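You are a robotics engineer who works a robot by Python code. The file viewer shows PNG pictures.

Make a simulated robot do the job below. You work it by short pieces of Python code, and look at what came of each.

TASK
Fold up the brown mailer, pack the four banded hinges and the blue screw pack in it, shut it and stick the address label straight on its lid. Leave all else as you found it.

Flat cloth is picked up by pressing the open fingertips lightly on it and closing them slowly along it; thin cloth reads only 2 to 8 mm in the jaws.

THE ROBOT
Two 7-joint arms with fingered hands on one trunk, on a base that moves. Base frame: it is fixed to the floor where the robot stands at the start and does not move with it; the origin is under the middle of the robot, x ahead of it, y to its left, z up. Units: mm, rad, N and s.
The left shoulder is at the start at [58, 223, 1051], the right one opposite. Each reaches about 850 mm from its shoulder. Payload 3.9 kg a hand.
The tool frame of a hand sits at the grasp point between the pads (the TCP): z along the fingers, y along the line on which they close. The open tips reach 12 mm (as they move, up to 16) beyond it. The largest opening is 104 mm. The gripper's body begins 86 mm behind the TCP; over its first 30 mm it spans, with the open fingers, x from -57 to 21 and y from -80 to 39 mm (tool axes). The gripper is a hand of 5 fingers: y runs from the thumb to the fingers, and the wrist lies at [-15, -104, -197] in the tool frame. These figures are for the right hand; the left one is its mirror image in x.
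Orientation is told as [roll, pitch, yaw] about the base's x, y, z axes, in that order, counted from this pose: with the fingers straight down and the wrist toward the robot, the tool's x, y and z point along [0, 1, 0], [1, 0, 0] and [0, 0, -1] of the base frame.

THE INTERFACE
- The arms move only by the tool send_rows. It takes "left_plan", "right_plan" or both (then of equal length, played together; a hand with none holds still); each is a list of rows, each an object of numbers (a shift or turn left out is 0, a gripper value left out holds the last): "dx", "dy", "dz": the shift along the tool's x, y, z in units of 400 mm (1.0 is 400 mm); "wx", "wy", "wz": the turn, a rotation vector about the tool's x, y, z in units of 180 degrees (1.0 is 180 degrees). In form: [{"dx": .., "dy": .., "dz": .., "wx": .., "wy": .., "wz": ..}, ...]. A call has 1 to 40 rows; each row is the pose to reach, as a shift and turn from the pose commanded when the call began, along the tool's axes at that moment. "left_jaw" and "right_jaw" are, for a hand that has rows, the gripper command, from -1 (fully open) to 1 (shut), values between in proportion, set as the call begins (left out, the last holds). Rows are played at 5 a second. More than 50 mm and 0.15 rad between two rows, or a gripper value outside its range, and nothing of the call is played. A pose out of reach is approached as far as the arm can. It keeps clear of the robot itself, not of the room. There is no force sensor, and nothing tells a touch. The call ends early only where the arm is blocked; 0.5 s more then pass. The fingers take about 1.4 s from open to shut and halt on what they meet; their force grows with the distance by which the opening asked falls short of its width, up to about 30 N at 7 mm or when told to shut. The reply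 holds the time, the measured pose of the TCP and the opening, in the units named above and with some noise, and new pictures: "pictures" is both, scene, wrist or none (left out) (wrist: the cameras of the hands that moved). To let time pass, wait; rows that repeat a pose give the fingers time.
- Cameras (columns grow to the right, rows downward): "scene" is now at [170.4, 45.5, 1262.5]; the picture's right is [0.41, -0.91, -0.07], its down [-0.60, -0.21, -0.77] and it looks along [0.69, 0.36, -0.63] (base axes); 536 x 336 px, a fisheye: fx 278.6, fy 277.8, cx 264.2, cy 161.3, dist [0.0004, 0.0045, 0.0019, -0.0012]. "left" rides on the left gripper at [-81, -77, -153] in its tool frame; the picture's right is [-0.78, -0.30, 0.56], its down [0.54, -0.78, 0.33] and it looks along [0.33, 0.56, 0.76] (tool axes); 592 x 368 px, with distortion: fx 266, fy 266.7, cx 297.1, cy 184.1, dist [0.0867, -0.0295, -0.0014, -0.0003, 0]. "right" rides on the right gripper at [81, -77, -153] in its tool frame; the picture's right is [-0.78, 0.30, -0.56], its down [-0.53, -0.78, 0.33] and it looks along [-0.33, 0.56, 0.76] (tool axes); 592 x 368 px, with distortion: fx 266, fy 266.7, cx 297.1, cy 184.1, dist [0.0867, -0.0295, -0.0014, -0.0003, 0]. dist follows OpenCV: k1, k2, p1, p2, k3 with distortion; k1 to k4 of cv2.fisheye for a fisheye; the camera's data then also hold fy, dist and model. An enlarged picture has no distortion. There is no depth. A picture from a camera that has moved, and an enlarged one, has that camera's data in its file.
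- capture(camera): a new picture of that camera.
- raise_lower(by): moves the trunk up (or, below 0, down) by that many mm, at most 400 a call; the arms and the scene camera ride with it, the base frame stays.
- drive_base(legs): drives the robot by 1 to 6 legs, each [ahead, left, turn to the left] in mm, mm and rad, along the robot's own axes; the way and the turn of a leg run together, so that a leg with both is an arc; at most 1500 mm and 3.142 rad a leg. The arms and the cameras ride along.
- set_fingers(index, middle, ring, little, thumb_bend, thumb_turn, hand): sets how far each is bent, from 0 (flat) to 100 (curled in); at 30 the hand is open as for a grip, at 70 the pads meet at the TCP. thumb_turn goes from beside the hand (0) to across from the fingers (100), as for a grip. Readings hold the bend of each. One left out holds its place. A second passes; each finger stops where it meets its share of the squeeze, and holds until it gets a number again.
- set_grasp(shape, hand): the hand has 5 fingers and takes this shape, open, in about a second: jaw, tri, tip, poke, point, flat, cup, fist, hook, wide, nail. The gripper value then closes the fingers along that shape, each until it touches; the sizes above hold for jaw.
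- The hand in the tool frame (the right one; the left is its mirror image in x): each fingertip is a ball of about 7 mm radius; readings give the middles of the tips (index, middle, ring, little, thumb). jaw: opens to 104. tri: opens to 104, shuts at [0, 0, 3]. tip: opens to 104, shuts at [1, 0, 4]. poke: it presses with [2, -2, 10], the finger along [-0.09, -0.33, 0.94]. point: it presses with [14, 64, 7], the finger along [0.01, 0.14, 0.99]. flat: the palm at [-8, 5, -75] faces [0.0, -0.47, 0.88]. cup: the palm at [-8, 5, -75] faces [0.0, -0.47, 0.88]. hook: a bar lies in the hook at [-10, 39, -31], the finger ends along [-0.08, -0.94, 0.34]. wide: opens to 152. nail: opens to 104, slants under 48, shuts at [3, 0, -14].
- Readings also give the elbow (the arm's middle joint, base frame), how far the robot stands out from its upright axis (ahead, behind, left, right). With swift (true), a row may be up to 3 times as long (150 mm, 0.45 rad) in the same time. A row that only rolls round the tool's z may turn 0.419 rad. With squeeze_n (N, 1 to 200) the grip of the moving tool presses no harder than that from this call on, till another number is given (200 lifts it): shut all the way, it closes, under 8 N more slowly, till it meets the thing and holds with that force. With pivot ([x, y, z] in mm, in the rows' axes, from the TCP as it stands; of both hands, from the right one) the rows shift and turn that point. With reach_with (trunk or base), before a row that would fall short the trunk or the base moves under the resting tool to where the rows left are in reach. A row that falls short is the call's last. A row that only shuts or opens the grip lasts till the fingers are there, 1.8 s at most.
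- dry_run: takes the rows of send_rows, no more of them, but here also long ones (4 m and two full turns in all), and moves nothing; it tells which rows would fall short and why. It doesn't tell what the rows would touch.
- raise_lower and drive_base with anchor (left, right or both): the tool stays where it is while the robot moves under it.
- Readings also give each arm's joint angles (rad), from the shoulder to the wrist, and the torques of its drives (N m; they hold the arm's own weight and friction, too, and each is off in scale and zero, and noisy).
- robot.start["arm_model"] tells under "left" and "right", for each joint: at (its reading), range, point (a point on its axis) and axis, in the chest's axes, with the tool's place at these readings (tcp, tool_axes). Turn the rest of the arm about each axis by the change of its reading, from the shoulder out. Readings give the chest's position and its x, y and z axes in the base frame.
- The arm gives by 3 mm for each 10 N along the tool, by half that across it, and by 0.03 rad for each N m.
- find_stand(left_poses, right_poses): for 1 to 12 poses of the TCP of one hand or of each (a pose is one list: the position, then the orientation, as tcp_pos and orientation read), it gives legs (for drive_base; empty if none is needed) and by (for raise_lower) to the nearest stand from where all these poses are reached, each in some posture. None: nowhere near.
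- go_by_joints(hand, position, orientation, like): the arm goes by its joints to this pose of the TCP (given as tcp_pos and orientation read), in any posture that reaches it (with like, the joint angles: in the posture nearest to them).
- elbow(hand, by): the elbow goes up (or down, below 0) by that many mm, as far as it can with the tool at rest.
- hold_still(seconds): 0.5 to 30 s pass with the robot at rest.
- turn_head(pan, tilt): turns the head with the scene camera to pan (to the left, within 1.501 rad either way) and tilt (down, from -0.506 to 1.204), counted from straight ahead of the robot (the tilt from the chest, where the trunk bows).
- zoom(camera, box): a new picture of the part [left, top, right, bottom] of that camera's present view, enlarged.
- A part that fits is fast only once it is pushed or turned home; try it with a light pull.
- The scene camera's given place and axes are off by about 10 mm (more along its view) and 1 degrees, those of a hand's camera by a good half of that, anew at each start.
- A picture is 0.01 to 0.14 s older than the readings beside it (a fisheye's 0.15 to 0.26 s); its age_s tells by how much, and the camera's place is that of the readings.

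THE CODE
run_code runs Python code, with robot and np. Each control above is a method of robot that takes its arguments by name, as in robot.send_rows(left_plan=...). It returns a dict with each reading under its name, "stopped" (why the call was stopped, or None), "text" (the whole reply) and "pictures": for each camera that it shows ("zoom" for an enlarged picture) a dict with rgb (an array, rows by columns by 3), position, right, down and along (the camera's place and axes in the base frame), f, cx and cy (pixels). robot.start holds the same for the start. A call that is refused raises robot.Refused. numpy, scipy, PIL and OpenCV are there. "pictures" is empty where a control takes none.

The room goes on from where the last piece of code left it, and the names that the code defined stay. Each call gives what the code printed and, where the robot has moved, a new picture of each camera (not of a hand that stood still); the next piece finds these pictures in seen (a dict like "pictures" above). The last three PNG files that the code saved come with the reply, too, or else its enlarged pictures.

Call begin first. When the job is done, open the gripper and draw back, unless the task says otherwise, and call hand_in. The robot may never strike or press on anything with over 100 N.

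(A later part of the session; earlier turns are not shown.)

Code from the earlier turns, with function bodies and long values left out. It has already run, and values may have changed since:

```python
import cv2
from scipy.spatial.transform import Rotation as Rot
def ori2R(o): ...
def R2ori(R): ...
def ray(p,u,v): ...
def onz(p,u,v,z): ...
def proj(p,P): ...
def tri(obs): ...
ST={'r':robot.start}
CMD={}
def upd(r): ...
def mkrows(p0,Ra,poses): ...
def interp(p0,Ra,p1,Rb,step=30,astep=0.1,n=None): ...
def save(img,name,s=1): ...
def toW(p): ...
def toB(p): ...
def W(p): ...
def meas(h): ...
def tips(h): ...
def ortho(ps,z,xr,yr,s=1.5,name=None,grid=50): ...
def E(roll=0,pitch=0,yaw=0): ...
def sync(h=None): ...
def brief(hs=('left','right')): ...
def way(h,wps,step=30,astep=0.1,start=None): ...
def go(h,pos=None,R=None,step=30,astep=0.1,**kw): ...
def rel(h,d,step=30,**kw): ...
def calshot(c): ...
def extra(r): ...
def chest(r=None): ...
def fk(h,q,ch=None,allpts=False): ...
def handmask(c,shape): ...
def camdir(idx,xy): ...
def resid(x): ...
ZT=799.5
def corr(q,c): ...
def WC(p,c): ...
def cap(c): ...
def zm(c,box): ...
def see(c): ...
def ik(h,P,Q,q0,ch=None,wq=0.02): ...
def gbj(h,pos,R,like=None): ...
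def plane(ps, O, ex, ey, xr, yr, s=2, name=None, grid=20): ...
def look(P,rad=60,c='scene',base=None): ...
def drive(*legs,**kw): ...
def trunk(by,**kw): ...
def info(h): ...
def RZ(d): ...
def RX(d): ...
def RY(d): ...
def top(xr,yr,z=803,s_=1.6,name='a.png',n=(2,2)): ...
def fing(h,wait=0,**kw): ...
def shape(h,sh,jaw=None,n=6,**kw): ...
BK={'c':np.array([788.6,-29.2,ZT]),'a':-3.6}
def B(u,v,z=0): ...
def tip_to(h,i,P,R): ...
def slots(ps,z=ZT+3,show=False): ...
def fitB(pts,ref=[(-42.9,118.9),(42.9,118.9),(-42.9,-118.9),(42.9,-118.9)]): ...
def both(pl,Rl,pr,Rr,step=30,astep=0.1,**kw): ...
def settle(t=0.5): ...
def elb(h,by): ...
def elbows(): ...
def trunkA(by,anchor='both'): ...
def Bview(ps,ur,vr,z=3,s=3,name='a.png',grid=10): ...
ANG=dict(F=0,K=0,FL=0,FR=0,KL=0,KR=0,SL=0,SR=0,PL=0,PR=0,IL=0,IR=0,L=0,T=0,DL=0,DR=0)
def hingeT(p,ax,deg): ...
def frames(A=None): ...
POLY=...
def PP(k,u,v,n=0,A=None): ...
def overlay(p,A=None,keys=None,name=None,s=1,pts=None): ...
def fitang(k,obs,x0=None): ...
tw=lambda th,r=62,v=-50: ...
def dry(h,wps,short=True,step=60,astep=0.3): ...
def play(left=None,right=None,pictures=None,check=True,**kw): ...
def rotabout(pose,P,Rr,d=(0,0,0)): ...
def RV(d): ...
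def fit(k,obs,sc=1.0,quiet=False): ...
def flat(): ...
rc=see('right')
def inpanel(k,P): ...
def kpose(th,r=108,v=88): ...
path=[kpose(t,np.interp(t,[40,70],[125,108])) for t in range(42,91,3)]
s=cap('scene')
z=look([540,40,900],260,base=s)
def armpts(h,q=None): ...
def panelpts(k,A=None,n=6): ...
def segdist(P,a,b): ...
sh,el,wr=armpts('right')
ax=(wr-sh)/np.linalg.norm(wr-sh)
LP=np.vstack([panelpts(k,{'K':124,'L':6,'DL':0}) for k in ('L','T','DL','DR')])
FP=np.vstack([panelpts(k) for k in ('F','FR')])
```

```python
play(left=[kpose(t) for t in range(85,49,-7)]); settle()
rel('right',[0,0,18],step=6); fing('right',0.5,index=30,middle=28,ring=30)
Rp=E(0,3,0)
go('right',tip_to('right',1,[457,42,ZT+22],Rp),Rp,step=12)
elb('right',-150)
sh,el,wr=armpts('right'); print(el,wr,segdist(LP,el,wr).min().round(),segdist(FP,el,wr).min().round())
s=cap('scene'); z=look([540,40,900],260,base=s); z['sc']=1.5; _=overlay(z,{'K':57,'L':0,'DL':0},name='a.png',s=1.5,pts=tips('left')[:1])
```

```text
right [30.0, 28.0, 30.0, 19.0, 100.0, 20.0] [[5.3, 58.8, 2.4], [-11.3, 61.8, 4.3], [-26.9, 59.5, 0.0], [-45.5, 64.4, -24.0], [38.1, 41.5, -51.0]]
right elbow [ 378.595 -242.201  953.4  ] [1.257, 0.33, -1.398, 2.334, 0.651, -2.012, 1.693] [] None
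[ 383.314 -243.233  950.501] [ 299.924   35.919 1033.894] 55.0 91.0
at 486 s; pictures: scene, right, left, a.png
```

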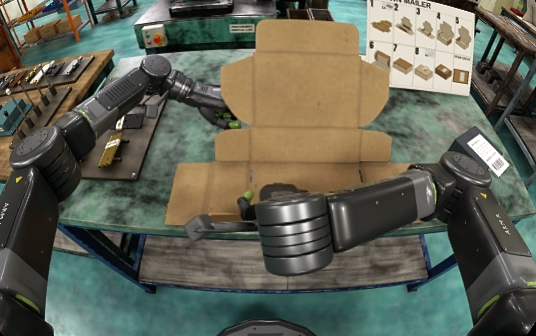

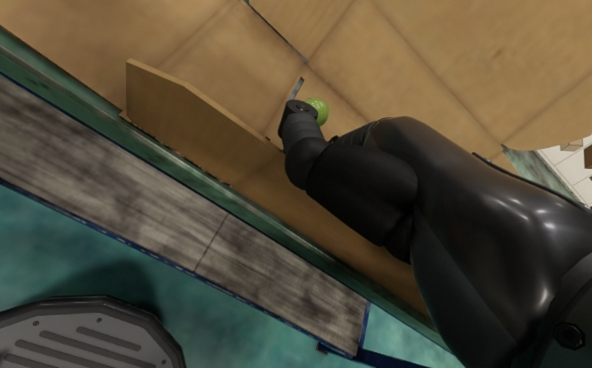

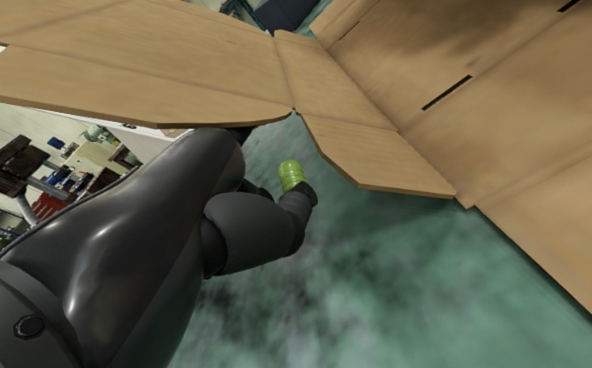

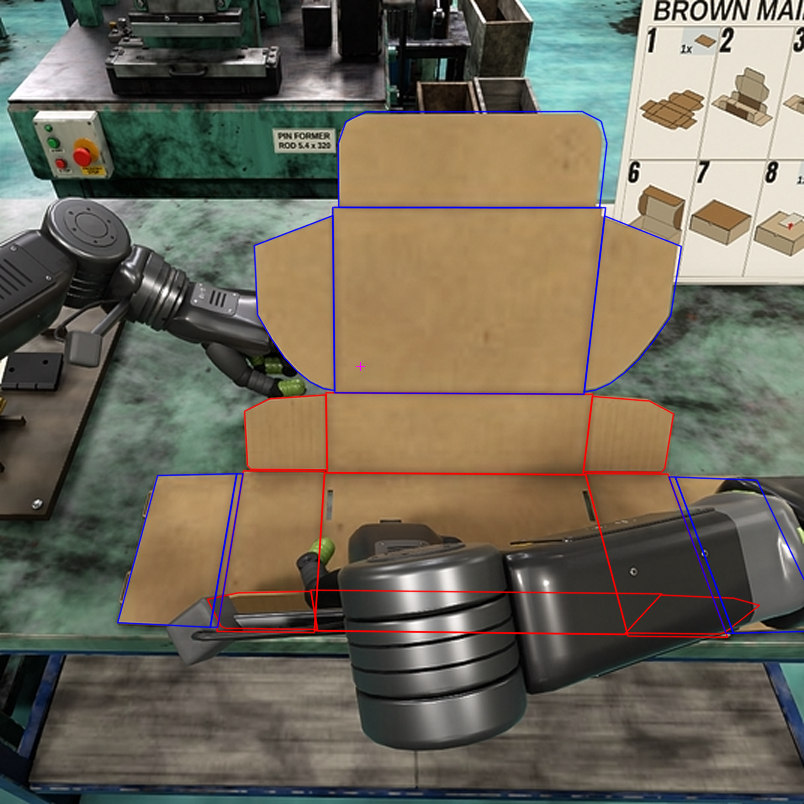

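```python
ANG.update(K=57,L=0,DL=0)
go('right',tip_to('right',1,[457,42,ZT+4],Rp),Rp,step=4); settle(); info('right'); elbows()
def kpose(th,r=95,v=86):
    yaw=np.interp(th,[40,80],[-92,-105]); R=E(0,-18,yaw)
    R=RY(-max(0,th-85)*0.85)@R
    return (tip_to('left',0,PP('K',81+r,v,-9,{'K':th}),R),R)
path=[kpose(t,np.interp(t,[50,80],[105,95])) for t in list(range(52,92,4))+list(range(92,125,2))]
play(left=way('left',[path[0]],step=8)+path[1:]); settle(1.5); info('left'); info('right'); elbows()
s=cap('scene'); z=look([520,20,900],260,base=s); z['sc']=1.5; _=overlay(z,{'K':124,'L':0,'DL':0},name='a.png',s=1.5,pts=tips('left')[:1])
l=cap('left'); _=overlay(l,{'K':124},keys=['K','KL','B','SL','DL'],name='c.png',s=1.5)
play(left=[kpose(t) for t in range(118,73,-6)]); settle(1)
s=cap('scene'); z=look([520,20,900],260,base=s); z['sc']=1.5; _=overlay(z,{'K':90,'L':0,'DL':0},name='b.png',s=1.5,pts=tips('left')[:1])
```

```text
right cmd [395.5  53.3 811. ] err [ 1.  -1.3  4.7] tipz [11.3 10.4 14.6 38.4 64.8] tq [9.52, -0.43, 2.46, 0.22, 0.17, 0.41, -0.18]
elbows [ 398.  396. 1018.] [ 391. -251.  982.]
left cmd [580.8 137.4 857.8] err [1.2 1.1 0.4] tipz [ 85.3 112.3 123.  132.9  76.1] tq [9.78, 0.28, 8.21, 1.36, 0.81, 0.23, -0.03]
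right cmd [395.5  53.3 811. ] err [ 3.4 -1.3  5.6] tipz [12.6 10.8 15.7 37.8 70.6] tq [7.97, -0.61, 2.13, 1.29, 1.26, 0.35, -0.21]
elbows [ 334.  511. 1043.] [ 391. -251.  982.]
at 499 s; pictures: scene, right, left, a.png, c.png, b.png
```

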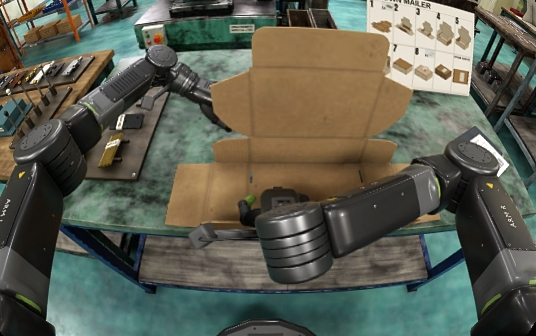

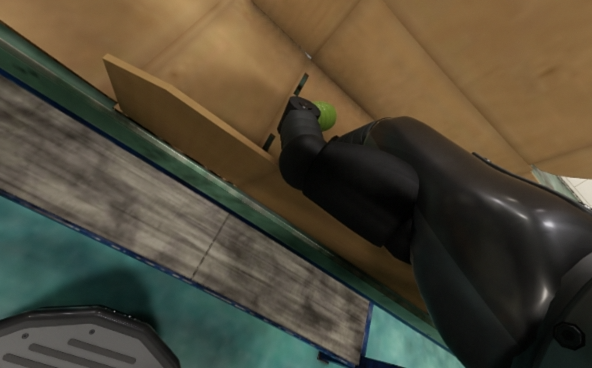

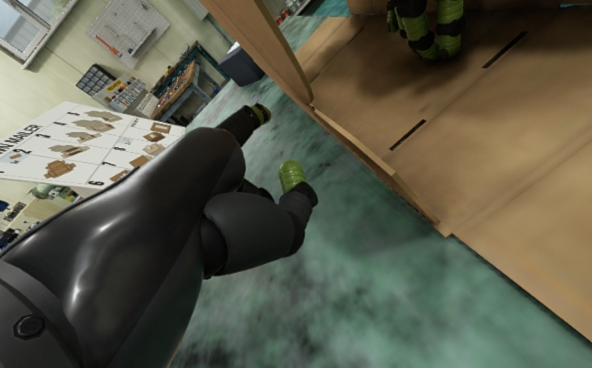

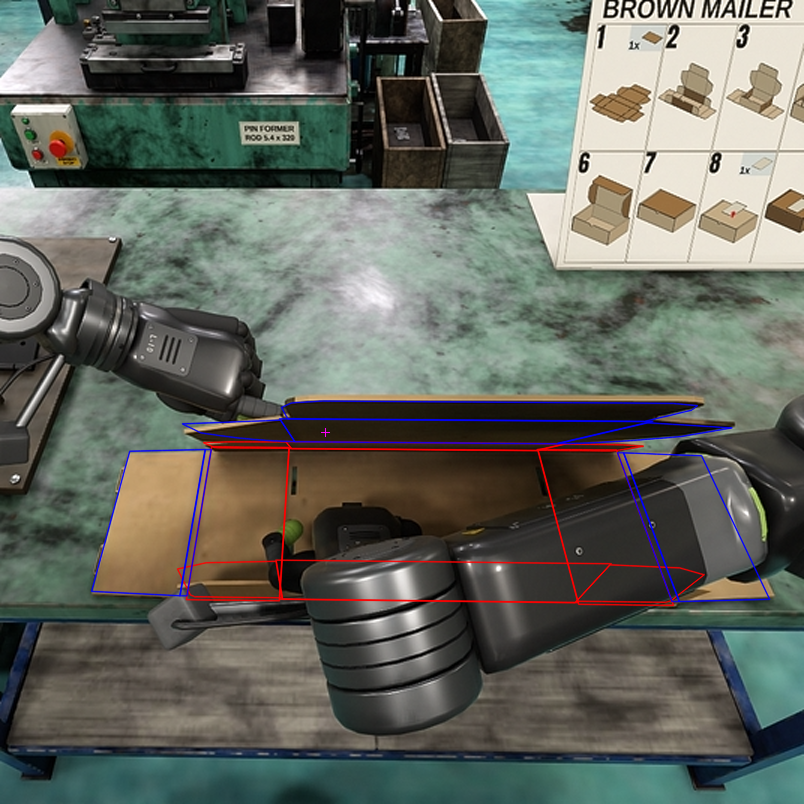

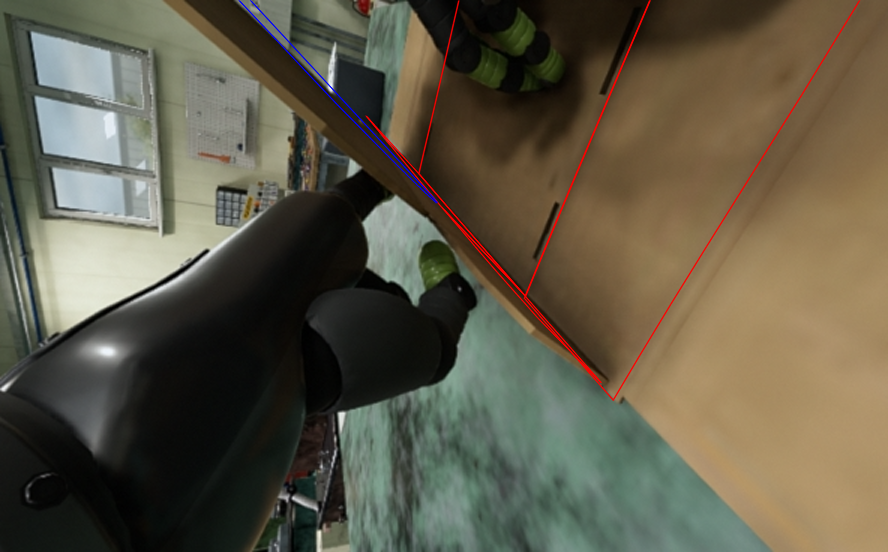

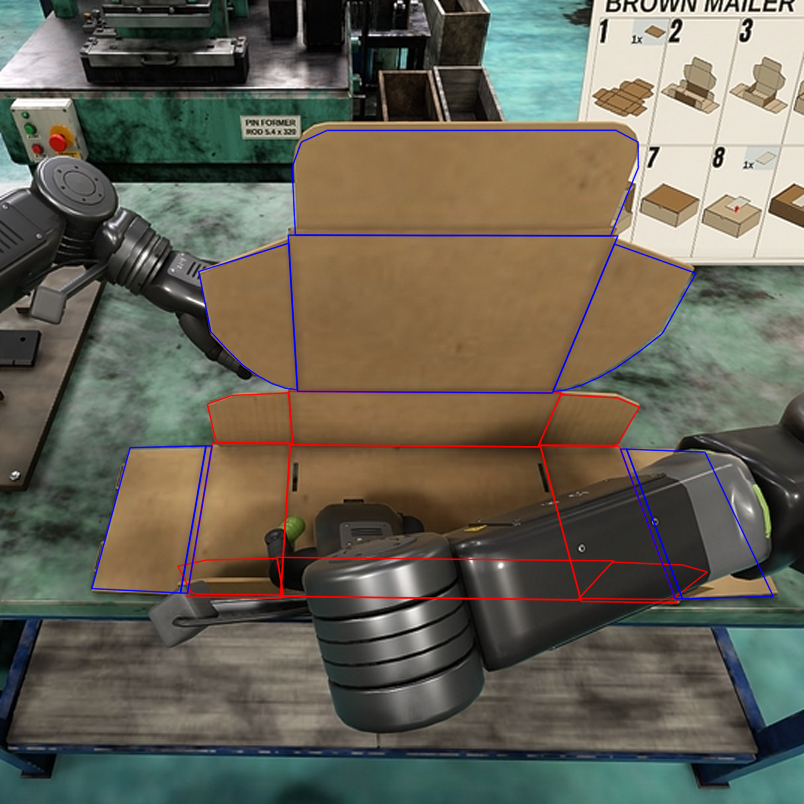

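```python
print(ST['r']['right_bend'],ST['r']['right_fingertips'])
elb('right',90)
play(right=way('right',[CMD['right'][0]+[8,0,20],CMD['right'][0]+[12,0,110],([380,-230,980],E(0,5,30))],step=15))
play(left=way('left',[CMD['left'][0]+[0,110,30],([480,300,980],E(0,0,-60))]))
drive([-30,-80,0]); trunk(70); elbows()
upd(robot.turn_head(pan=0,tilt=0.85)); settle()
s=cap('scene'); z=look([500,-20,880],280,base=s); z['sc']=2; _=overlay(z,{'K':89,'L':0,'DL':0},name='a.png',s=2)
```

```text
[30.0, 28.0, 30.0, 21.0, 100.0, 16.0] [[6.1, 58.2, 3.3], [-10.9, 61.7, 5.0], [-26.9, 59.5, 0.0], [-48.7, 62.2, -22.3], [36.3, 38.8, -54.1]]
right elbow [ 409.925 -238.926 1071.2  ] [1.681, 0.321, -1.817, 2.332, 0.826, -1.688, 2.047] [] None
Traceback (most recent call last):
  File "code72", line 4, in <module>
    play(right=way('right',[CMD['right'][0]+[8,0,20],CMD['right'][0]+[12,0,110],([380,-230,980],E(0,5,30))],step=15))
    ~~~~^^^^^^^^^^^^^^^^^^^^^^^^^^^^^^^^^^^^^^^^^^^^^^^^^^^^^^^^^^^^^^^^^^^^^^^^^^^^^^^^^^^^^^^^^^^^^^^^^^^^^^^^^^^^^
  File "code53", line 9, in play
    if 'fall short' in t: raise RuntimeError('DRY: '+' | '.join(l[:400] for l in t.split('\n') if 'short' in l))
                          ^^^^^^^^^^^^^^^^^^^^^^^^^^^^^^^^^^^^^^^^^^^^^^^^^^^^^^^^^^^^^^^^^^^^^^^^^^^^^^^^^^^^^^
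RuntimeError: DRY: right hand would fall short: row 19, 20, 21, 22 (row 19: joint 4 at its end (1 is at the shoulder); short by 15.0 mm and 0.017 rad; another posture of the arm reaches the last pose; with reach_with the robot looks for a place from which the rows are in reach)
at 500 s; pictures: scene
```

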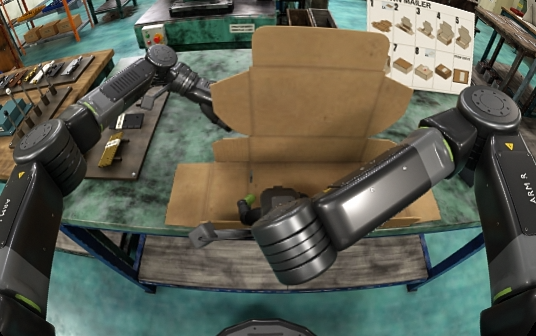

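```python
play(right=way('right',[CMD['right'][0]+[8,0,20],CMD['right'][0]+[12,0,110],([430,-220,960],E(0,5,55))],step=15))
play(left=way('left',[CMD['left'][0]+[0,110,30],([480,300,980],E(0,0,-60))]))
drive([-30,0,0]); 
both([430,330,980],E(0,0,-60),[420,-220,980],E(0,5,55))
drive([0,-80,0]); trunk(70); elbows()
upd(robot.turn_head(pan=0,tilt=0.85)); settle()
s=cap('scene'); z=look([500,-20,880],280,base=s); z['sc']=2; _=overlay(z,{'K':89,'L':0,'DL':0},name='a.png',s=2)
```

```text
robot at [19.802 71.537] 0.0040000000000000036
robot at [17.714 -6.362] 0.0040000000000000036
chest [   1.023  -10.666 1159.8  ] [-276.0, 115.0]
elbows [ 167.  513. 1130.] [ 156. -537. 1127.]
at 521 s; pictures: scene, right, left, a.png
```

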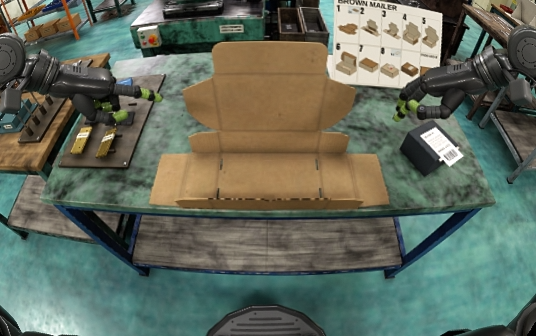

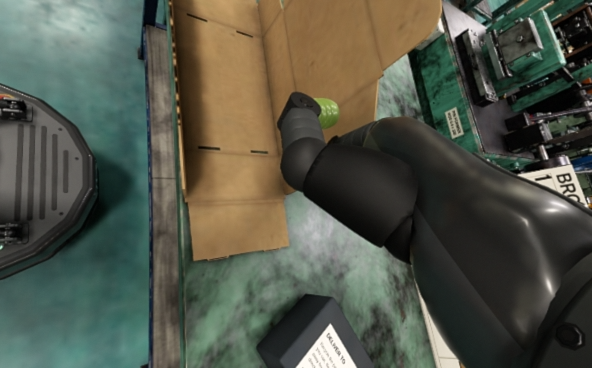

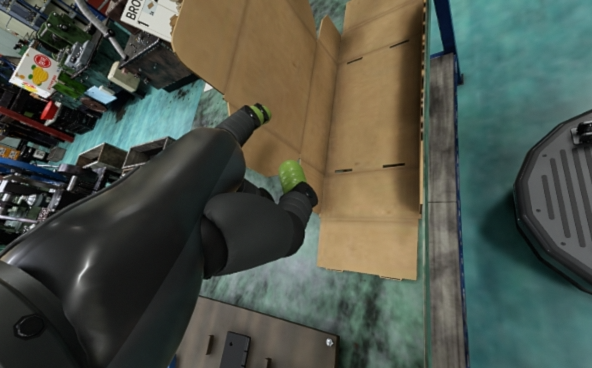

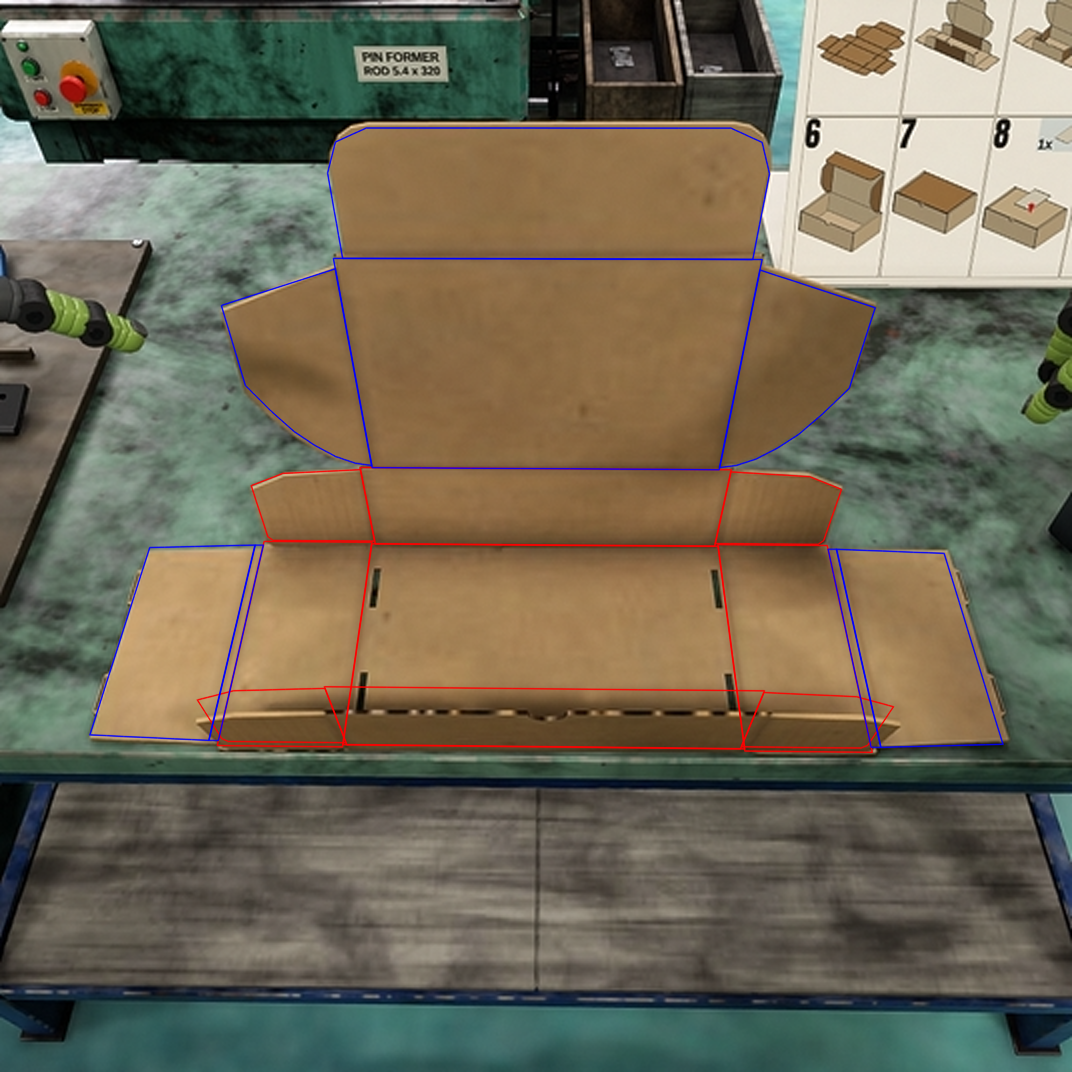

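```python
ANG.update(K=89,L=0,DL=0,F=74)
fit(['x','y','a','F','K','L'],[(z,375,588,'B',43,119,1.5),(z,717,589,'B',43,-119,1.5),(z,149,547,'IL',76,285.5,1.5),(z,948,550,'IR',76,-285.5,1.5),(z,90,735,'IL',-76,285.5,1.5),(z,1007,740,'IR',-76,-285.5,1.5),(z,196,721,'FL',-141,199),(z,899,727,'FR',-141,-199),(z,251,485,'KL',141,199),(z,842,489,'KR',141,-199),(z,221,304,'DL',287,182.5),(z,876,304,'DR',287,-182.5)])
def chain(base,tip,L,bulge,k=0.8):
    base=np.array(base,float); tip=np.array(tip,float); d=np.linalg.norm(tip-base); e=(tip-base)/d
    b=np.array(bulge,float); b=b-e*(b@e); b/=np.linalg.norm(b)+1e-9
    a=np.linspace(0,2.0,81); X=L[0]+L[1]*np.cos(a)+L[2]*np.cos(a*(1+k)); Y=-L[1]*np.sin(a)-L[2]*np.sin(a*(1+k)); i=np.argmin(abs(np.hypot(X,Y)-d)); a=a[i]
    P=np.array([[0,0],[L[0],0],[L[0]+L[1]*np.cos(a),-L[1]*np.sin(a)],[X[i],Y[i]]]); t=-np.arctan2(Y[i],X[i]); P=P@np.array([[np.cos(t),np.sin(t)],[-np.sin(t),np.cos(t)]])*d/np.hypot(X[i],Y[i])
    return base+P[:,:1]*e+P[:,1:]*b
def handmodel(h,ft=None):
    ft=np.array(ft if ft is not None else ST['r'][h+'_fingertips'],float).copy()
    if h=='left': ft[:,0]*=-1
    S=[]
    def seg(a,b,ra,rb,n,name):
        for t in np.linspace(0,1,n): S.append((np.array(a)*(1-t)+np.array(b)*t,ra*(1-t)+rb*t,name))
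    MC=[(9,30,-77),(-10,34,-77),(-27,29,-80),(-44,18,-85)]
    for i,nm in enumerate(['index','middle','ring','little']):
        d=ft[i]-np.array(MC[i]); J=chain(MC[i],ft[i],(46,26,19) if i<3 else (42,24,18),(0,d[2],-d[1]))
        seg(J[0],J[1],10,8.5,5,nm+'1'); seg(J[1],J[2],8.5,8,4,nm+'2'); seg(J[2],J[3],8,7.3,4,nm+'3')
    d=ft[4]-np.array((5,-30,-92)); J=chain((5,-30,-92),ft[4],(47,35,21),(0.15,-d[2],d[1]) if ft[4][0]<60 else (0,-1,0),k=1.2)
    seg(J[0],J[1],13,13,5,'thumb1'); seg(J[1],J[2],10,9,5,'thumb2'); seg(J[2],J[3],9,8,4,'thumb3')
    for x0,x1,y0 in ((7,2,22),(-11,-10,25),(-27,-22,20),(-43,-32,10)): seg((x0,y0,-82),(x1,-45,-114),13,17,7,'palm')
    seg((-15,-62,-138),(-15,-82,-166),35,37,3,'flange'); S.append((np.array((-15,-104,-197.)),58,'wrist'))
    S.append((np.array((86,-85,-165.)),27,'camera')); seg((20,-88,-172),(75,-85,-165),10,10,4,'camarm')
    P=np.array([s[0] for s in S]); 
    if h=='left': P[:,0]*=-1
    return P,np.array([s[1] for s in S]),[s[2] for s in S]
def handW(h,pose=None,ft=None):
    p,R=pose or CMD[h]; P,r,n=handmodel(h,ft); return p+P@R.T,r,n
def polydist(k,P,T):
    Q=(np.c_[P,np.ones(len(P))]@np.linalg.inv(T[k]).T)[:,:3]; q=np.array(POLY[k],np.float32)
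    d=np.array([max(0,-cv2.pointPolygonTest(q,(float(a),float(b)),True)) for a,b,_ in Q]); return np.hypot(d,Q[:,2]-1.5)-1.5
OBST={}
def clear(h,pose=None,A=None,ft=None,lim=8,other=None,skip=()):
    P,r,n=handW(h,pose,ft); T=frames(A); out=[]
    for k in POLY:
        if k in skip: continue
        d=polydist(k,P,T)-r
        for nm in sorted(set(np.array(n)[d<lim])): out.append((k,str(nm),round(float(d[np.array(n)==nm].min()))))
    dx=np.maximum(399.5+0.028*P[:,1]-P[:,0],0); d=np.hypot(dx,np.maximum(P[:,2]-ZT,0))-r
    if d.min()<lim: out.append(('table',n[d.argmin()],round(d.min())))
    for k,(lo,hi) in OBST.items():
        d=np.linalg.norm(np.maximum(np.maximum(np.array(lo)-P,P-np.array(hi)),0),axis=1)-r
        if d.min()<lim+10: out.append((k,n[d.argmin()],round(d.min())))
    o='left' if h=='right' else 'right'; P2,r2,n2=handW(o,*(other or (None,None)))
    D=np.linalg.norm(P[:,None]-P2[None],axis=2)-r[:,None]-r2[None]; i,j=np.unravel_index(D.argmin(),D.shape)
    if D.min()<lim+10: out.append(('other:'+n2[j],n[i],round(D.min())))
    return out
def drawhand(im,p,h,s=1,pose=None,ft=None):
    P,r,n=handW(h,pose,ft); uv=(proj(p,P)+0.5)*s-0.5; d=(P-p['position'])@p['along']
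    for a,b,c in zip(uv,r,d):
        if c>30: cv2.circle(im,(int(a[0]),int(a[1])),int(b/c*p['f']*s),(0,255,255),1,cv2.LINE_AA)
    return im
za=look(meas('left')[0]+[0,30,80],190,base=s); zb=look(meas('right')[0]+[0,-30,80],190,base=s)
save(np.hstack([drawhand(za['rgb'].copy(),za,'left',pose=meas('left')),drawhand(zb['rgb'].copy(),zb,'right',pose=meas('right'))]),'a.png',1.2)
zc=look([540,-440,860],110,base=s); rr=cap('right'); save(zc['rgb'],'b.png'); zd=zm('right',[240,280,400,368]); save(zd['rgb'],'c.png')
```

```text
{'x': 486.2, 'y': -26.9, 'a': -1.4, 'F': 75.0, 'K': 88.3, 'L': 0.1} res [-0.  -1.3 -0.2 -1.   0.2  0.4 -1.2  0.6  0.1  0.5 -0.5  1.1 -0.2  0.3  0.2 -0.4  0.5  0.6  0.2 -0.5  1.   0.1 -0.2  0.3]
at 521 s; pictures: a.png, b.png, c.png
```

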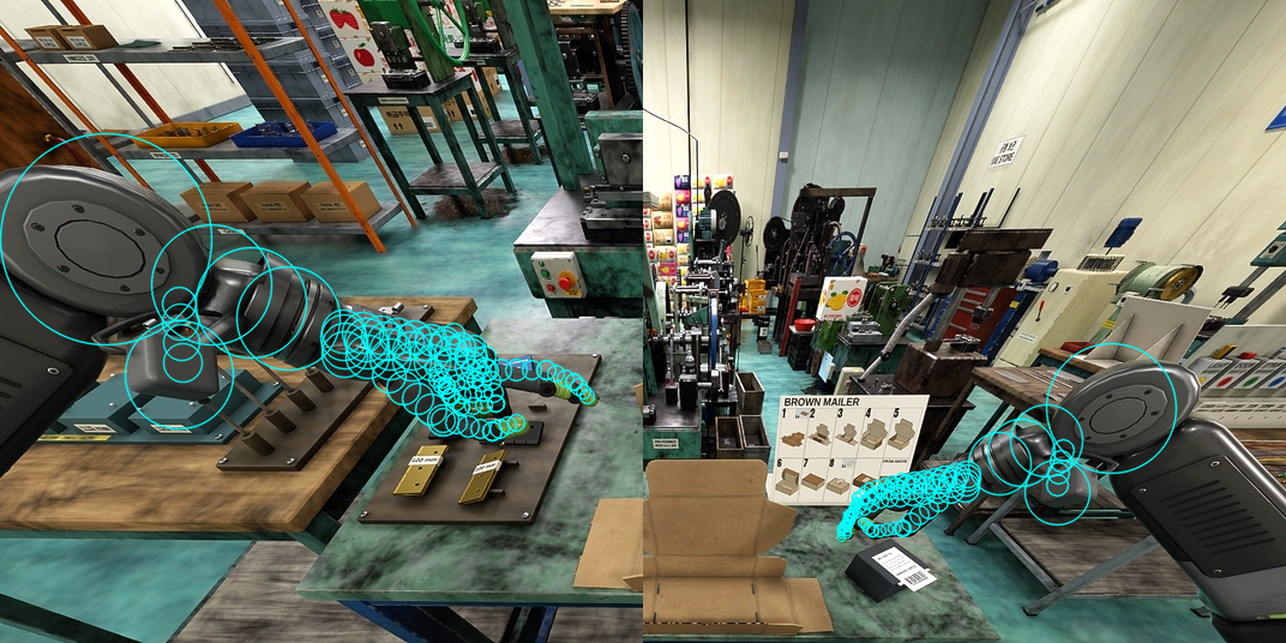

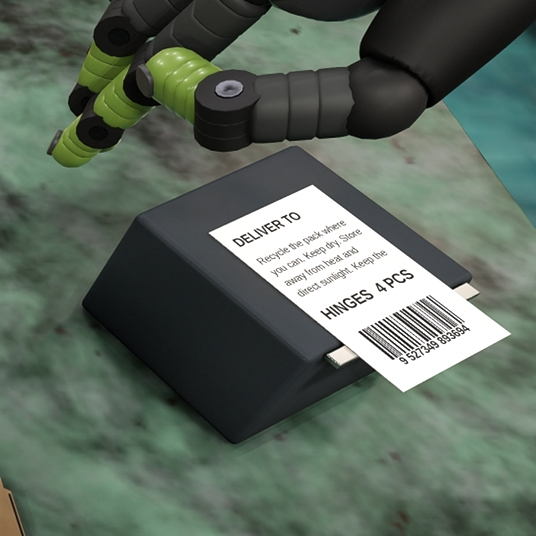

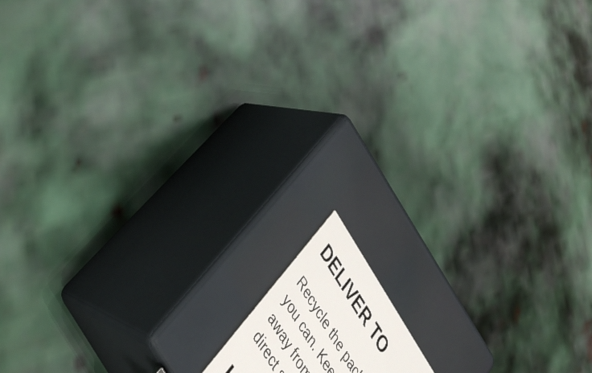

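```python
for o in [((138,214),(345,116)),((84,305),(245,103)),((236,442),(62,294)),((312,364),(150,341)),((209,233),(334,210))]: print(tri([(zc,*o[0]),(zd,*o[1])]))
print(onz(zc,296,147,885),onz(zc,473,276,885),onz(zc,405,391,887),onz(zc,512,338,887))
OBST['disp']=([500,-510,800],[660,-375,900]); OBST['tray']=([515,335,800],[950,560,845]); OBST['board']=([860,-700,800],[1060,-245,1100])
shape('right','jaw',-1,n=3)
Rrh=E(0,-1,90+BK['a']); ph=B(-10,-45,7.5)
print(clear('right',(ph,Rrh)),dry('right',[(ph+[-20,-60,130],Rrh),ph+[0,0,130],ph]))
Rv=E(0,45,0)
for th in (70,90,110,124):
    pose=(tip_to('left',0,PP('F',-81-64,55,-9,{'F':th}),Rv),Rv); print(th,clear('left',pose,{'F':max(th,75)},other=((ph,Rrh),None)))
print(dry('left',[(tip_to('left',0,B(-130,150,150),Rv),Rv),tip_to('left',0,B(-130,55,150),Rv),tip_to('left',0,B(-130,55,55),Rv),pose]))
```

```text
(array([ 573.794, -392.674,  875.406]), [0.8, 0.8])
(array([ 572.675, -392.533,  805.513]), [2.2, 2.2])
(array([ 479.233, -440.203,  804.362]), [1.6, 1.6])
(array([ 479.562, -441.624,  871.706]), [2.5, 2.5])
(array([ 558.635, -422.194,  877.473]), [1.5, 1.5])
[ 610.706 -485.744  885.   ] [ 518.968 -531.873  885.   ] [ 449.529 -463.626  887.   ] [ 478.92  -527.876  887.   ]
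right jaw [33.0, 30.0, 30.0, 32.0, 30.0, 97.0] [[5.3, 54.4, 4.5], [-11.2, 59.9, 4.0], [-27.0, 60.1, 0.4], [-43.0, 56.1, -17.8], [0.4, -60.1, 2.4]] 102.9
[('B', 'index3', -6), ('B', 'middle3', -6), ('B', 'ring3', -2), ('B', 'thumb3', -7), ('table', 'thumb3', -4)] [9] every row is in reach
70 [('F', 'index2', -8), ('F', 'index3', -8)]
90 [('F', 'index2', -7), ('F', 'index3', -7)]
110 [('F', 'index2', -1), ('F', 'index3', -2)]
124 [('F', 'index2', 3), ('F', 'index3', 0)]
[11] every row is in reach
at 523 s; pictures: scene, right
```

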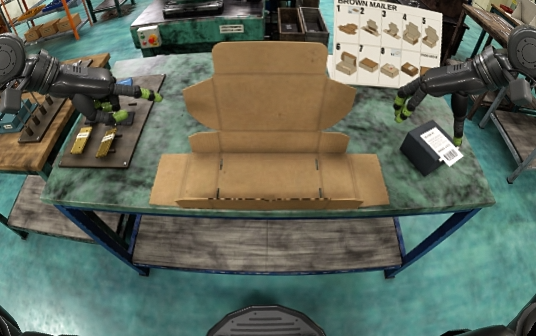

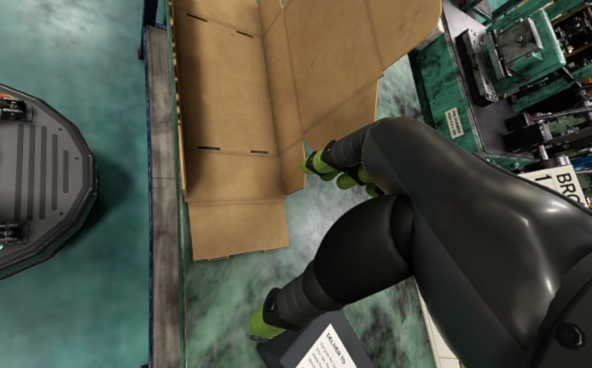

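```python
OBST['disp']=([445,-540,800],[625,-390,885])
ph=B(-3,-20,7.5)
Rv=E(0,28,0)
def fpose(th,v=60): return (tip_to('left',0,PP('F',-81-64,v,-9,{'F':th}),Rv),Rv)
for th in (70,90,110,124): print(th,clear('left',fpose(th),{'F':max(th,75)},other=((ph,Rrh),None)),clear('right',(ph,Rrh),{'F':th},other=(fpose(th),None),skip='B'))
play(right=way('right',[(ph+[-20,-80,130],Rrh),ph+[0,0,130],ph+[0,0,12]])); go('right',ph,step=4); settle(); info('right')
play(left=way('left',[(tip_to('left',0,B(-125,150,150),Rv),Rv),tip_to('left',0,B(-130,60,110),Rv),fpose(60)]))
play(left=[fpose(t) for t in range(64,105,4)]); settle(1)
def shot(P=None,rad=250,name='a.png',A=None,sc=2,keys=None,pts=None):
    s=cap('scene'); z=look(P if P is not None else B(0,0,60),rad,base=s); z['sc']=sc; overlay(z,A,keys,name,sc,pts); return z
z1=shot(A={'F':104},name='a.png',sc=1.5)
play(left=[fpose(t) for t in range(98,55,-7)]); settle(1)
z=shot(A={'F':90},name='b.png',sc=1.5)
```

```text
70 [('F', 'index2', -3), ('F', 'index3', -3)] [('table', 'thumb3', -4)]
90 [('F', 'index2', -2), ('F', 'index3', -3)] [('table', 'thumb3', -4)]
110 [('F', 'index2', 3), ('F', 'index3', 0)] [('table', 'thumb3', -4)]
124 [('F', 'index2', 7), ('F', 'index3', 0)] [('table', 'thumb3', -4)]
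right cmd [482.7 -46.9 807. ] err [0.9 1.3 5.8] tipz [10.1 10.7 14.4 32.5  9.5] tq [12.06, 1.08, 3.89, 2.49, -0.22, 0.27, -0.16]
at 543 s; pictures: scene, right, left, a.png, b.png
```

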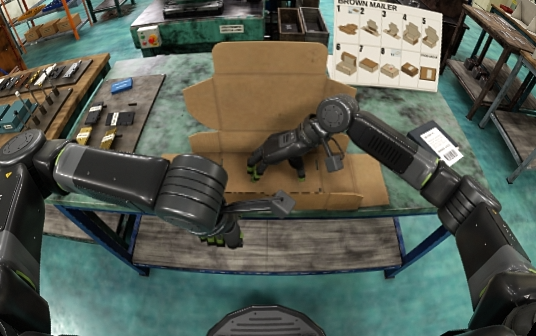

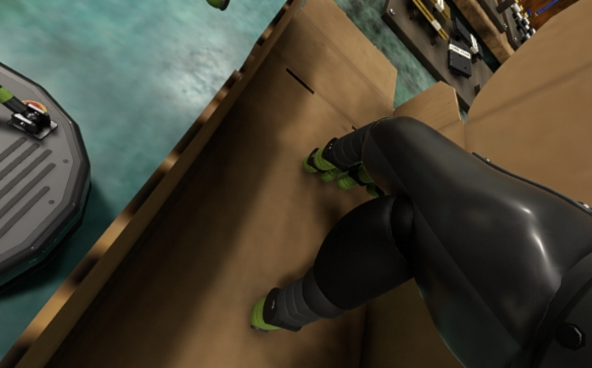

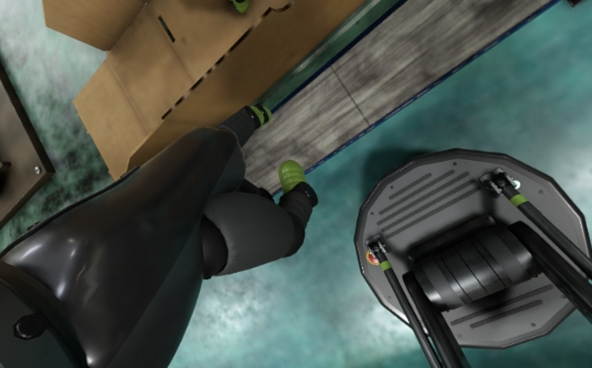

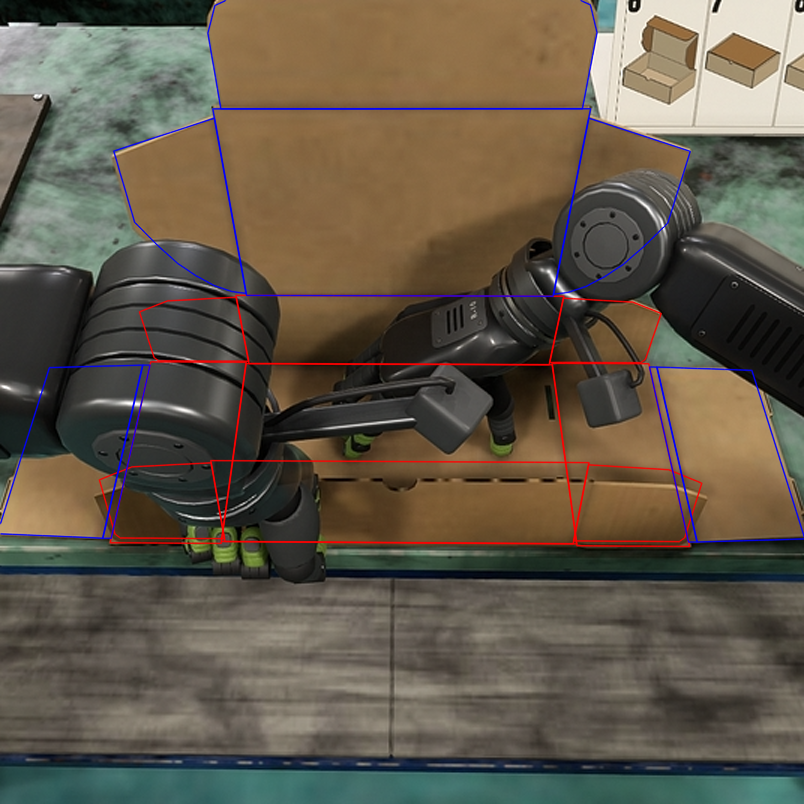

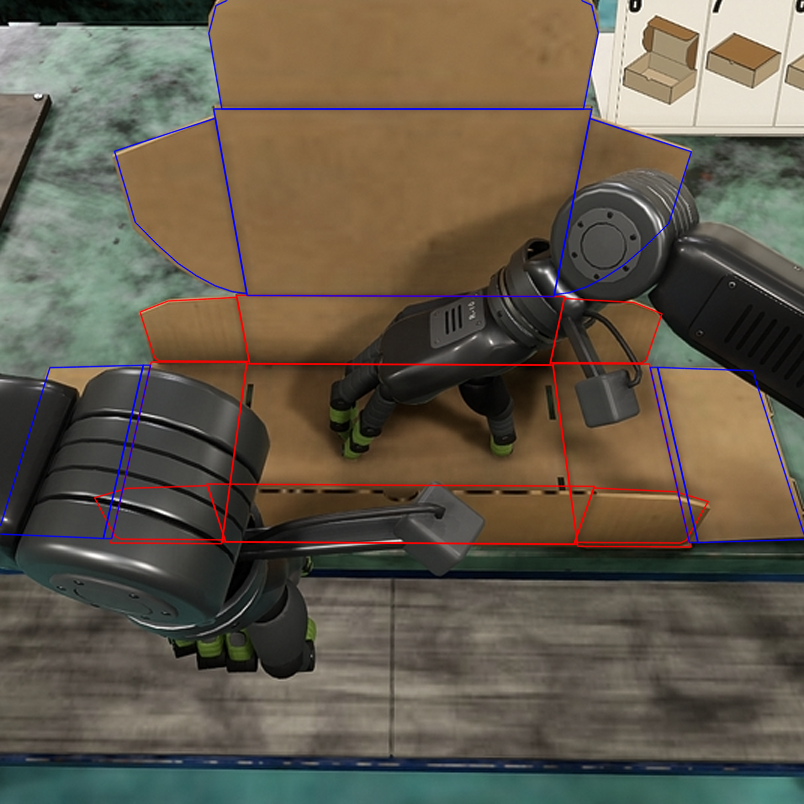

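```python
print(ST['r']['left_fingertips'],ST['r']['left_bend'])
play(left=[fpose(t) for t in range(64,119,4)]); settle(1); print(ST['r']['left_fingertips'],ST['r']['left_bend'],inpanel('F',tips('left')[0]))
z1=shot(A={'F':104},name='a.png',sc=1.5)
play(left=[fpose(t) for t in range(110,55,-7)]); settle(1)
z=shot(A={'F':90},name='b.png',sc=1.5)
```

```text
[[-12.1, 95.9, -23.9], [11.5, -6.6, -57.5], [25.6, -10.2, -61.9], [36.7, -9.0, -66.6], [-18.1, 31.0, -27.4]] [0.0, 100.0, 100.0, 100.0, 98.0, 87.0]
[[-12.2, 98.2, -28.0], [11.5, -6.6, -57.5], [25.6, -10.2, -61.9], [36.7, -9.0, -66.6], [-18.1, 31.0, -27.4]] [0.0, 100.0, 100.0, 100.0, 98.0, 87.0] [-134.64    60.109   38.984]
at 556 s; pictures: scene, left, a.png, b.png
```

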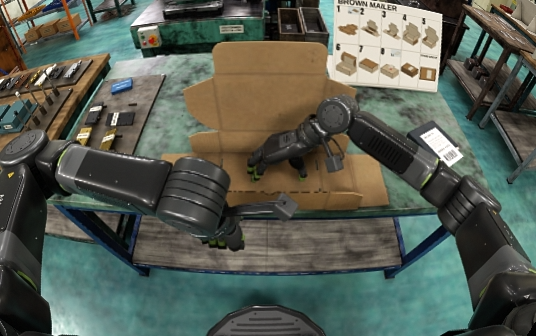

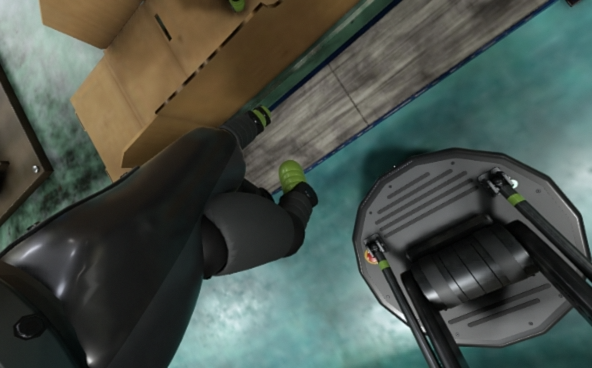

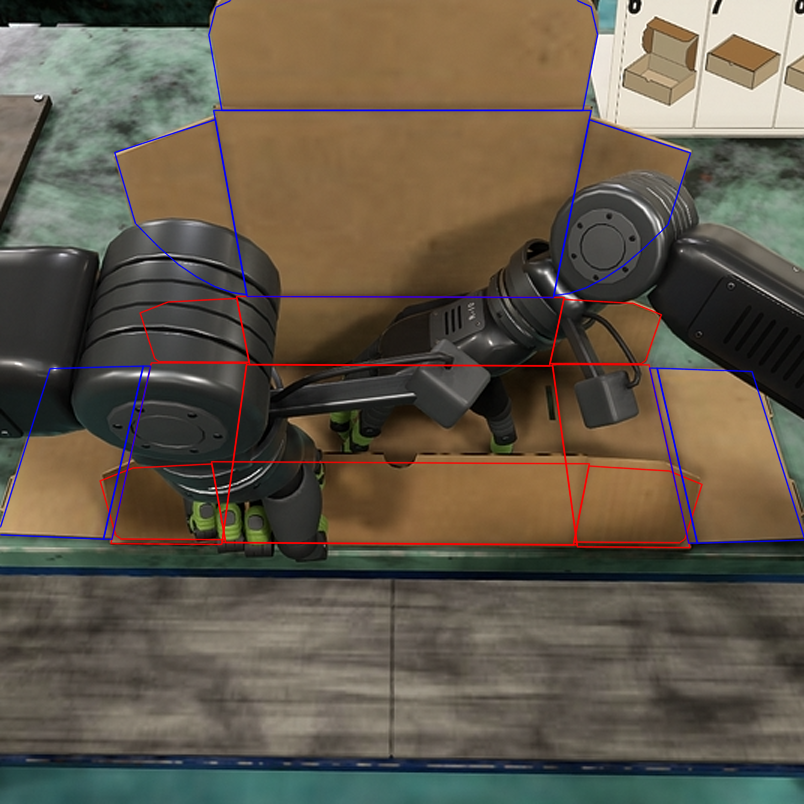

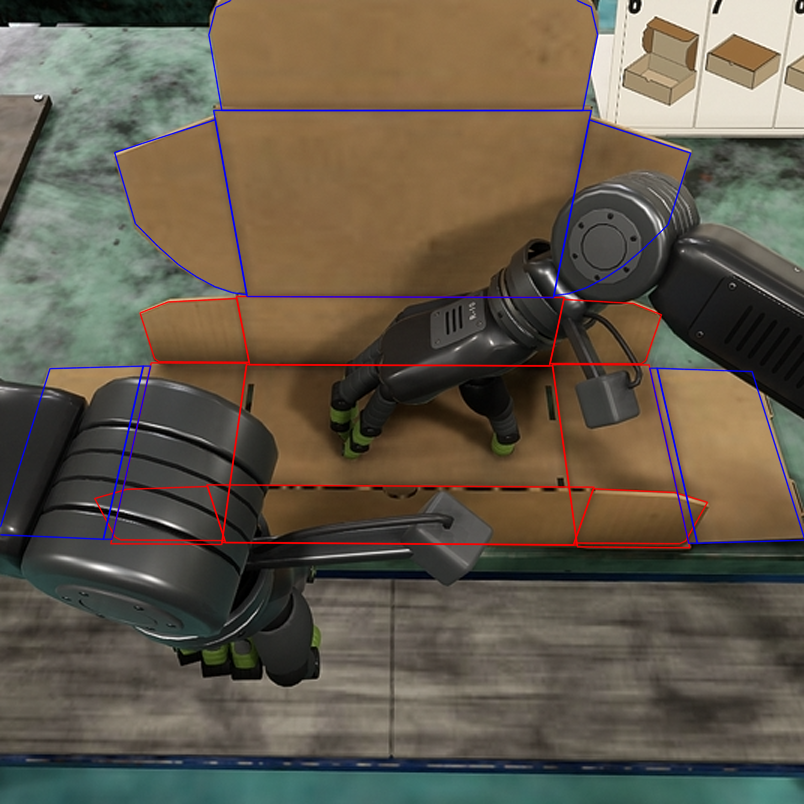

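```python
ANG['F']=88.5
def earpose(h,k,th,r=60,hz=50,pit=None,yaw=None):
    s=1 if k[1]=='L' else -1; fr=k[0]=='F'
    if fr: R=E(0,40 if pit is None else pit,s*(-45 if yaw is None else yaw)+BK['a'])
    else: R=E(0,5 if pit is None else pit,s*(np.interp(th,[0,30,124],[-100,-92,-45]) if yaw is None else yaw)+BK['a'])
    u=(81+hz)*(-1 if fr else 1)
    return (tip_to(h,0,PP(k,u,s*(122.5+r),-9,{k:th}),R),R)
for k in ('FL','KL'):
    for th in (-10,0,30,60,90,110,125): print(k,th,clear('left',earpose('left',k,th),{k:max(0,th)}))
print(dry('left',[earpose('left','FL',t) for t in (-15,0,40,80,125)]))
p0=earpose('left','KL',-15); print(dry('left',[(p0[0]+[-100,100,100],p0[1]),(p0[0]+[0,60,20],p0[1])]+[earpose('left','KL',t) for t in (-15,0,40,80,125)]))
```

```text
FL -10 [('FL', 'index2', 5), ('FL', 'index3', 5)]
FL 0 [('FL', 'index2', -6), ('FL', 'index3', -6)]
FL 30 [('FL', 'index2', -7), ('FL', 'index3', -7)]
FL 60 [('FL', 'index2', -6), ('FL', 'index3', -6)]
FL 90 [('FL', 'index2', -4), ('FL', 'index3', -4)]
FL 110 [('FL', 'index2', -2), ('FL', 'index3', -2)]
FL 125 [('FL', 'index2', 0), ('FL', 'index3', 0)]
KL -10 []
KL 0 [('KL', 'index2', 1), ('KL', 'index3', 0)]
KL 30 [('KL', 'index2', 2), ('KL', 'index3', 0)]
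KL 60 [('KL', 'index2', 4), ('KL', 'index3', 0)]
KL 90 [('KL', 'index2', 4), ('KL', 'index3', 0)]
KL 110 [('KL', 'index2', 5), ('KL', 'index3', 0)]
KL 125 [('KL', 'index2', 5), ('KL', 'index3', 0)]
[8] every row is in reach
[19] left hand would fall short: row 10, 11, 12 (row 10: the arm is stretched; short by 29.0 mm and 0.0 rad; another posture of the arm reaches the last pose; with reach_with the robot looks for a place from which the rows are in reach)
at 558 s; pictures: scene
```

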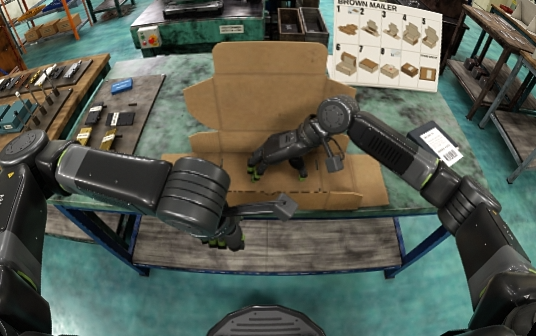

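```python
ep=lambda t: earpose('left','FL',t,hz=50,pit=30)
for th in (0,30,60,90,125): print(th,clear('left',ep(th),{'FL':max(0,th)}))
play(left=way('left',[(CMD['left'][0]+[-15,40,0],None),ep(-25),ep(-12)],step=20))
play(left=[ep(t) for t in range(-6,121,6)]); settle(1); print(ST['r']['left_fingertips'][0])
l1=cap('left'); overlay(l1,{'FL':120},['F','FL','B','SL'],'a.png',2,pts=tips('left')[:1])
play(left=[ep(t) for t in range(112,55,-8)]); settle(1)
l2=cap('left'); overlay(l2,{'FL':90},['F','FL','B','SL'],'b.png',2,pts=tips('left')[:1])
r2=cap('right'); overlay(r2,{'FL':90},['F','FL','B','SL'],'c.png',2)
```

```text
0 [('FL', 'index2', -3), ('FL', 'index3', -3)]
30 [('FL', 'index2', -4), ('FL', 'index3', -4)]
60 [('FL', 'index2', -3), ('FL', 'index3', -3)]
90 [('FL', 'index2', -2), ('FL', 'index3', -2)]
125 [('F', 'thumb3', 7), ('FL', 'index2', 0), ('FL', 'index3', 0), ('FL', 'thumb3', 8)]
[-22.4, 101.4, -32.6]
at 576 s; pictures: scene, left, a.png, b.png, c.png
```

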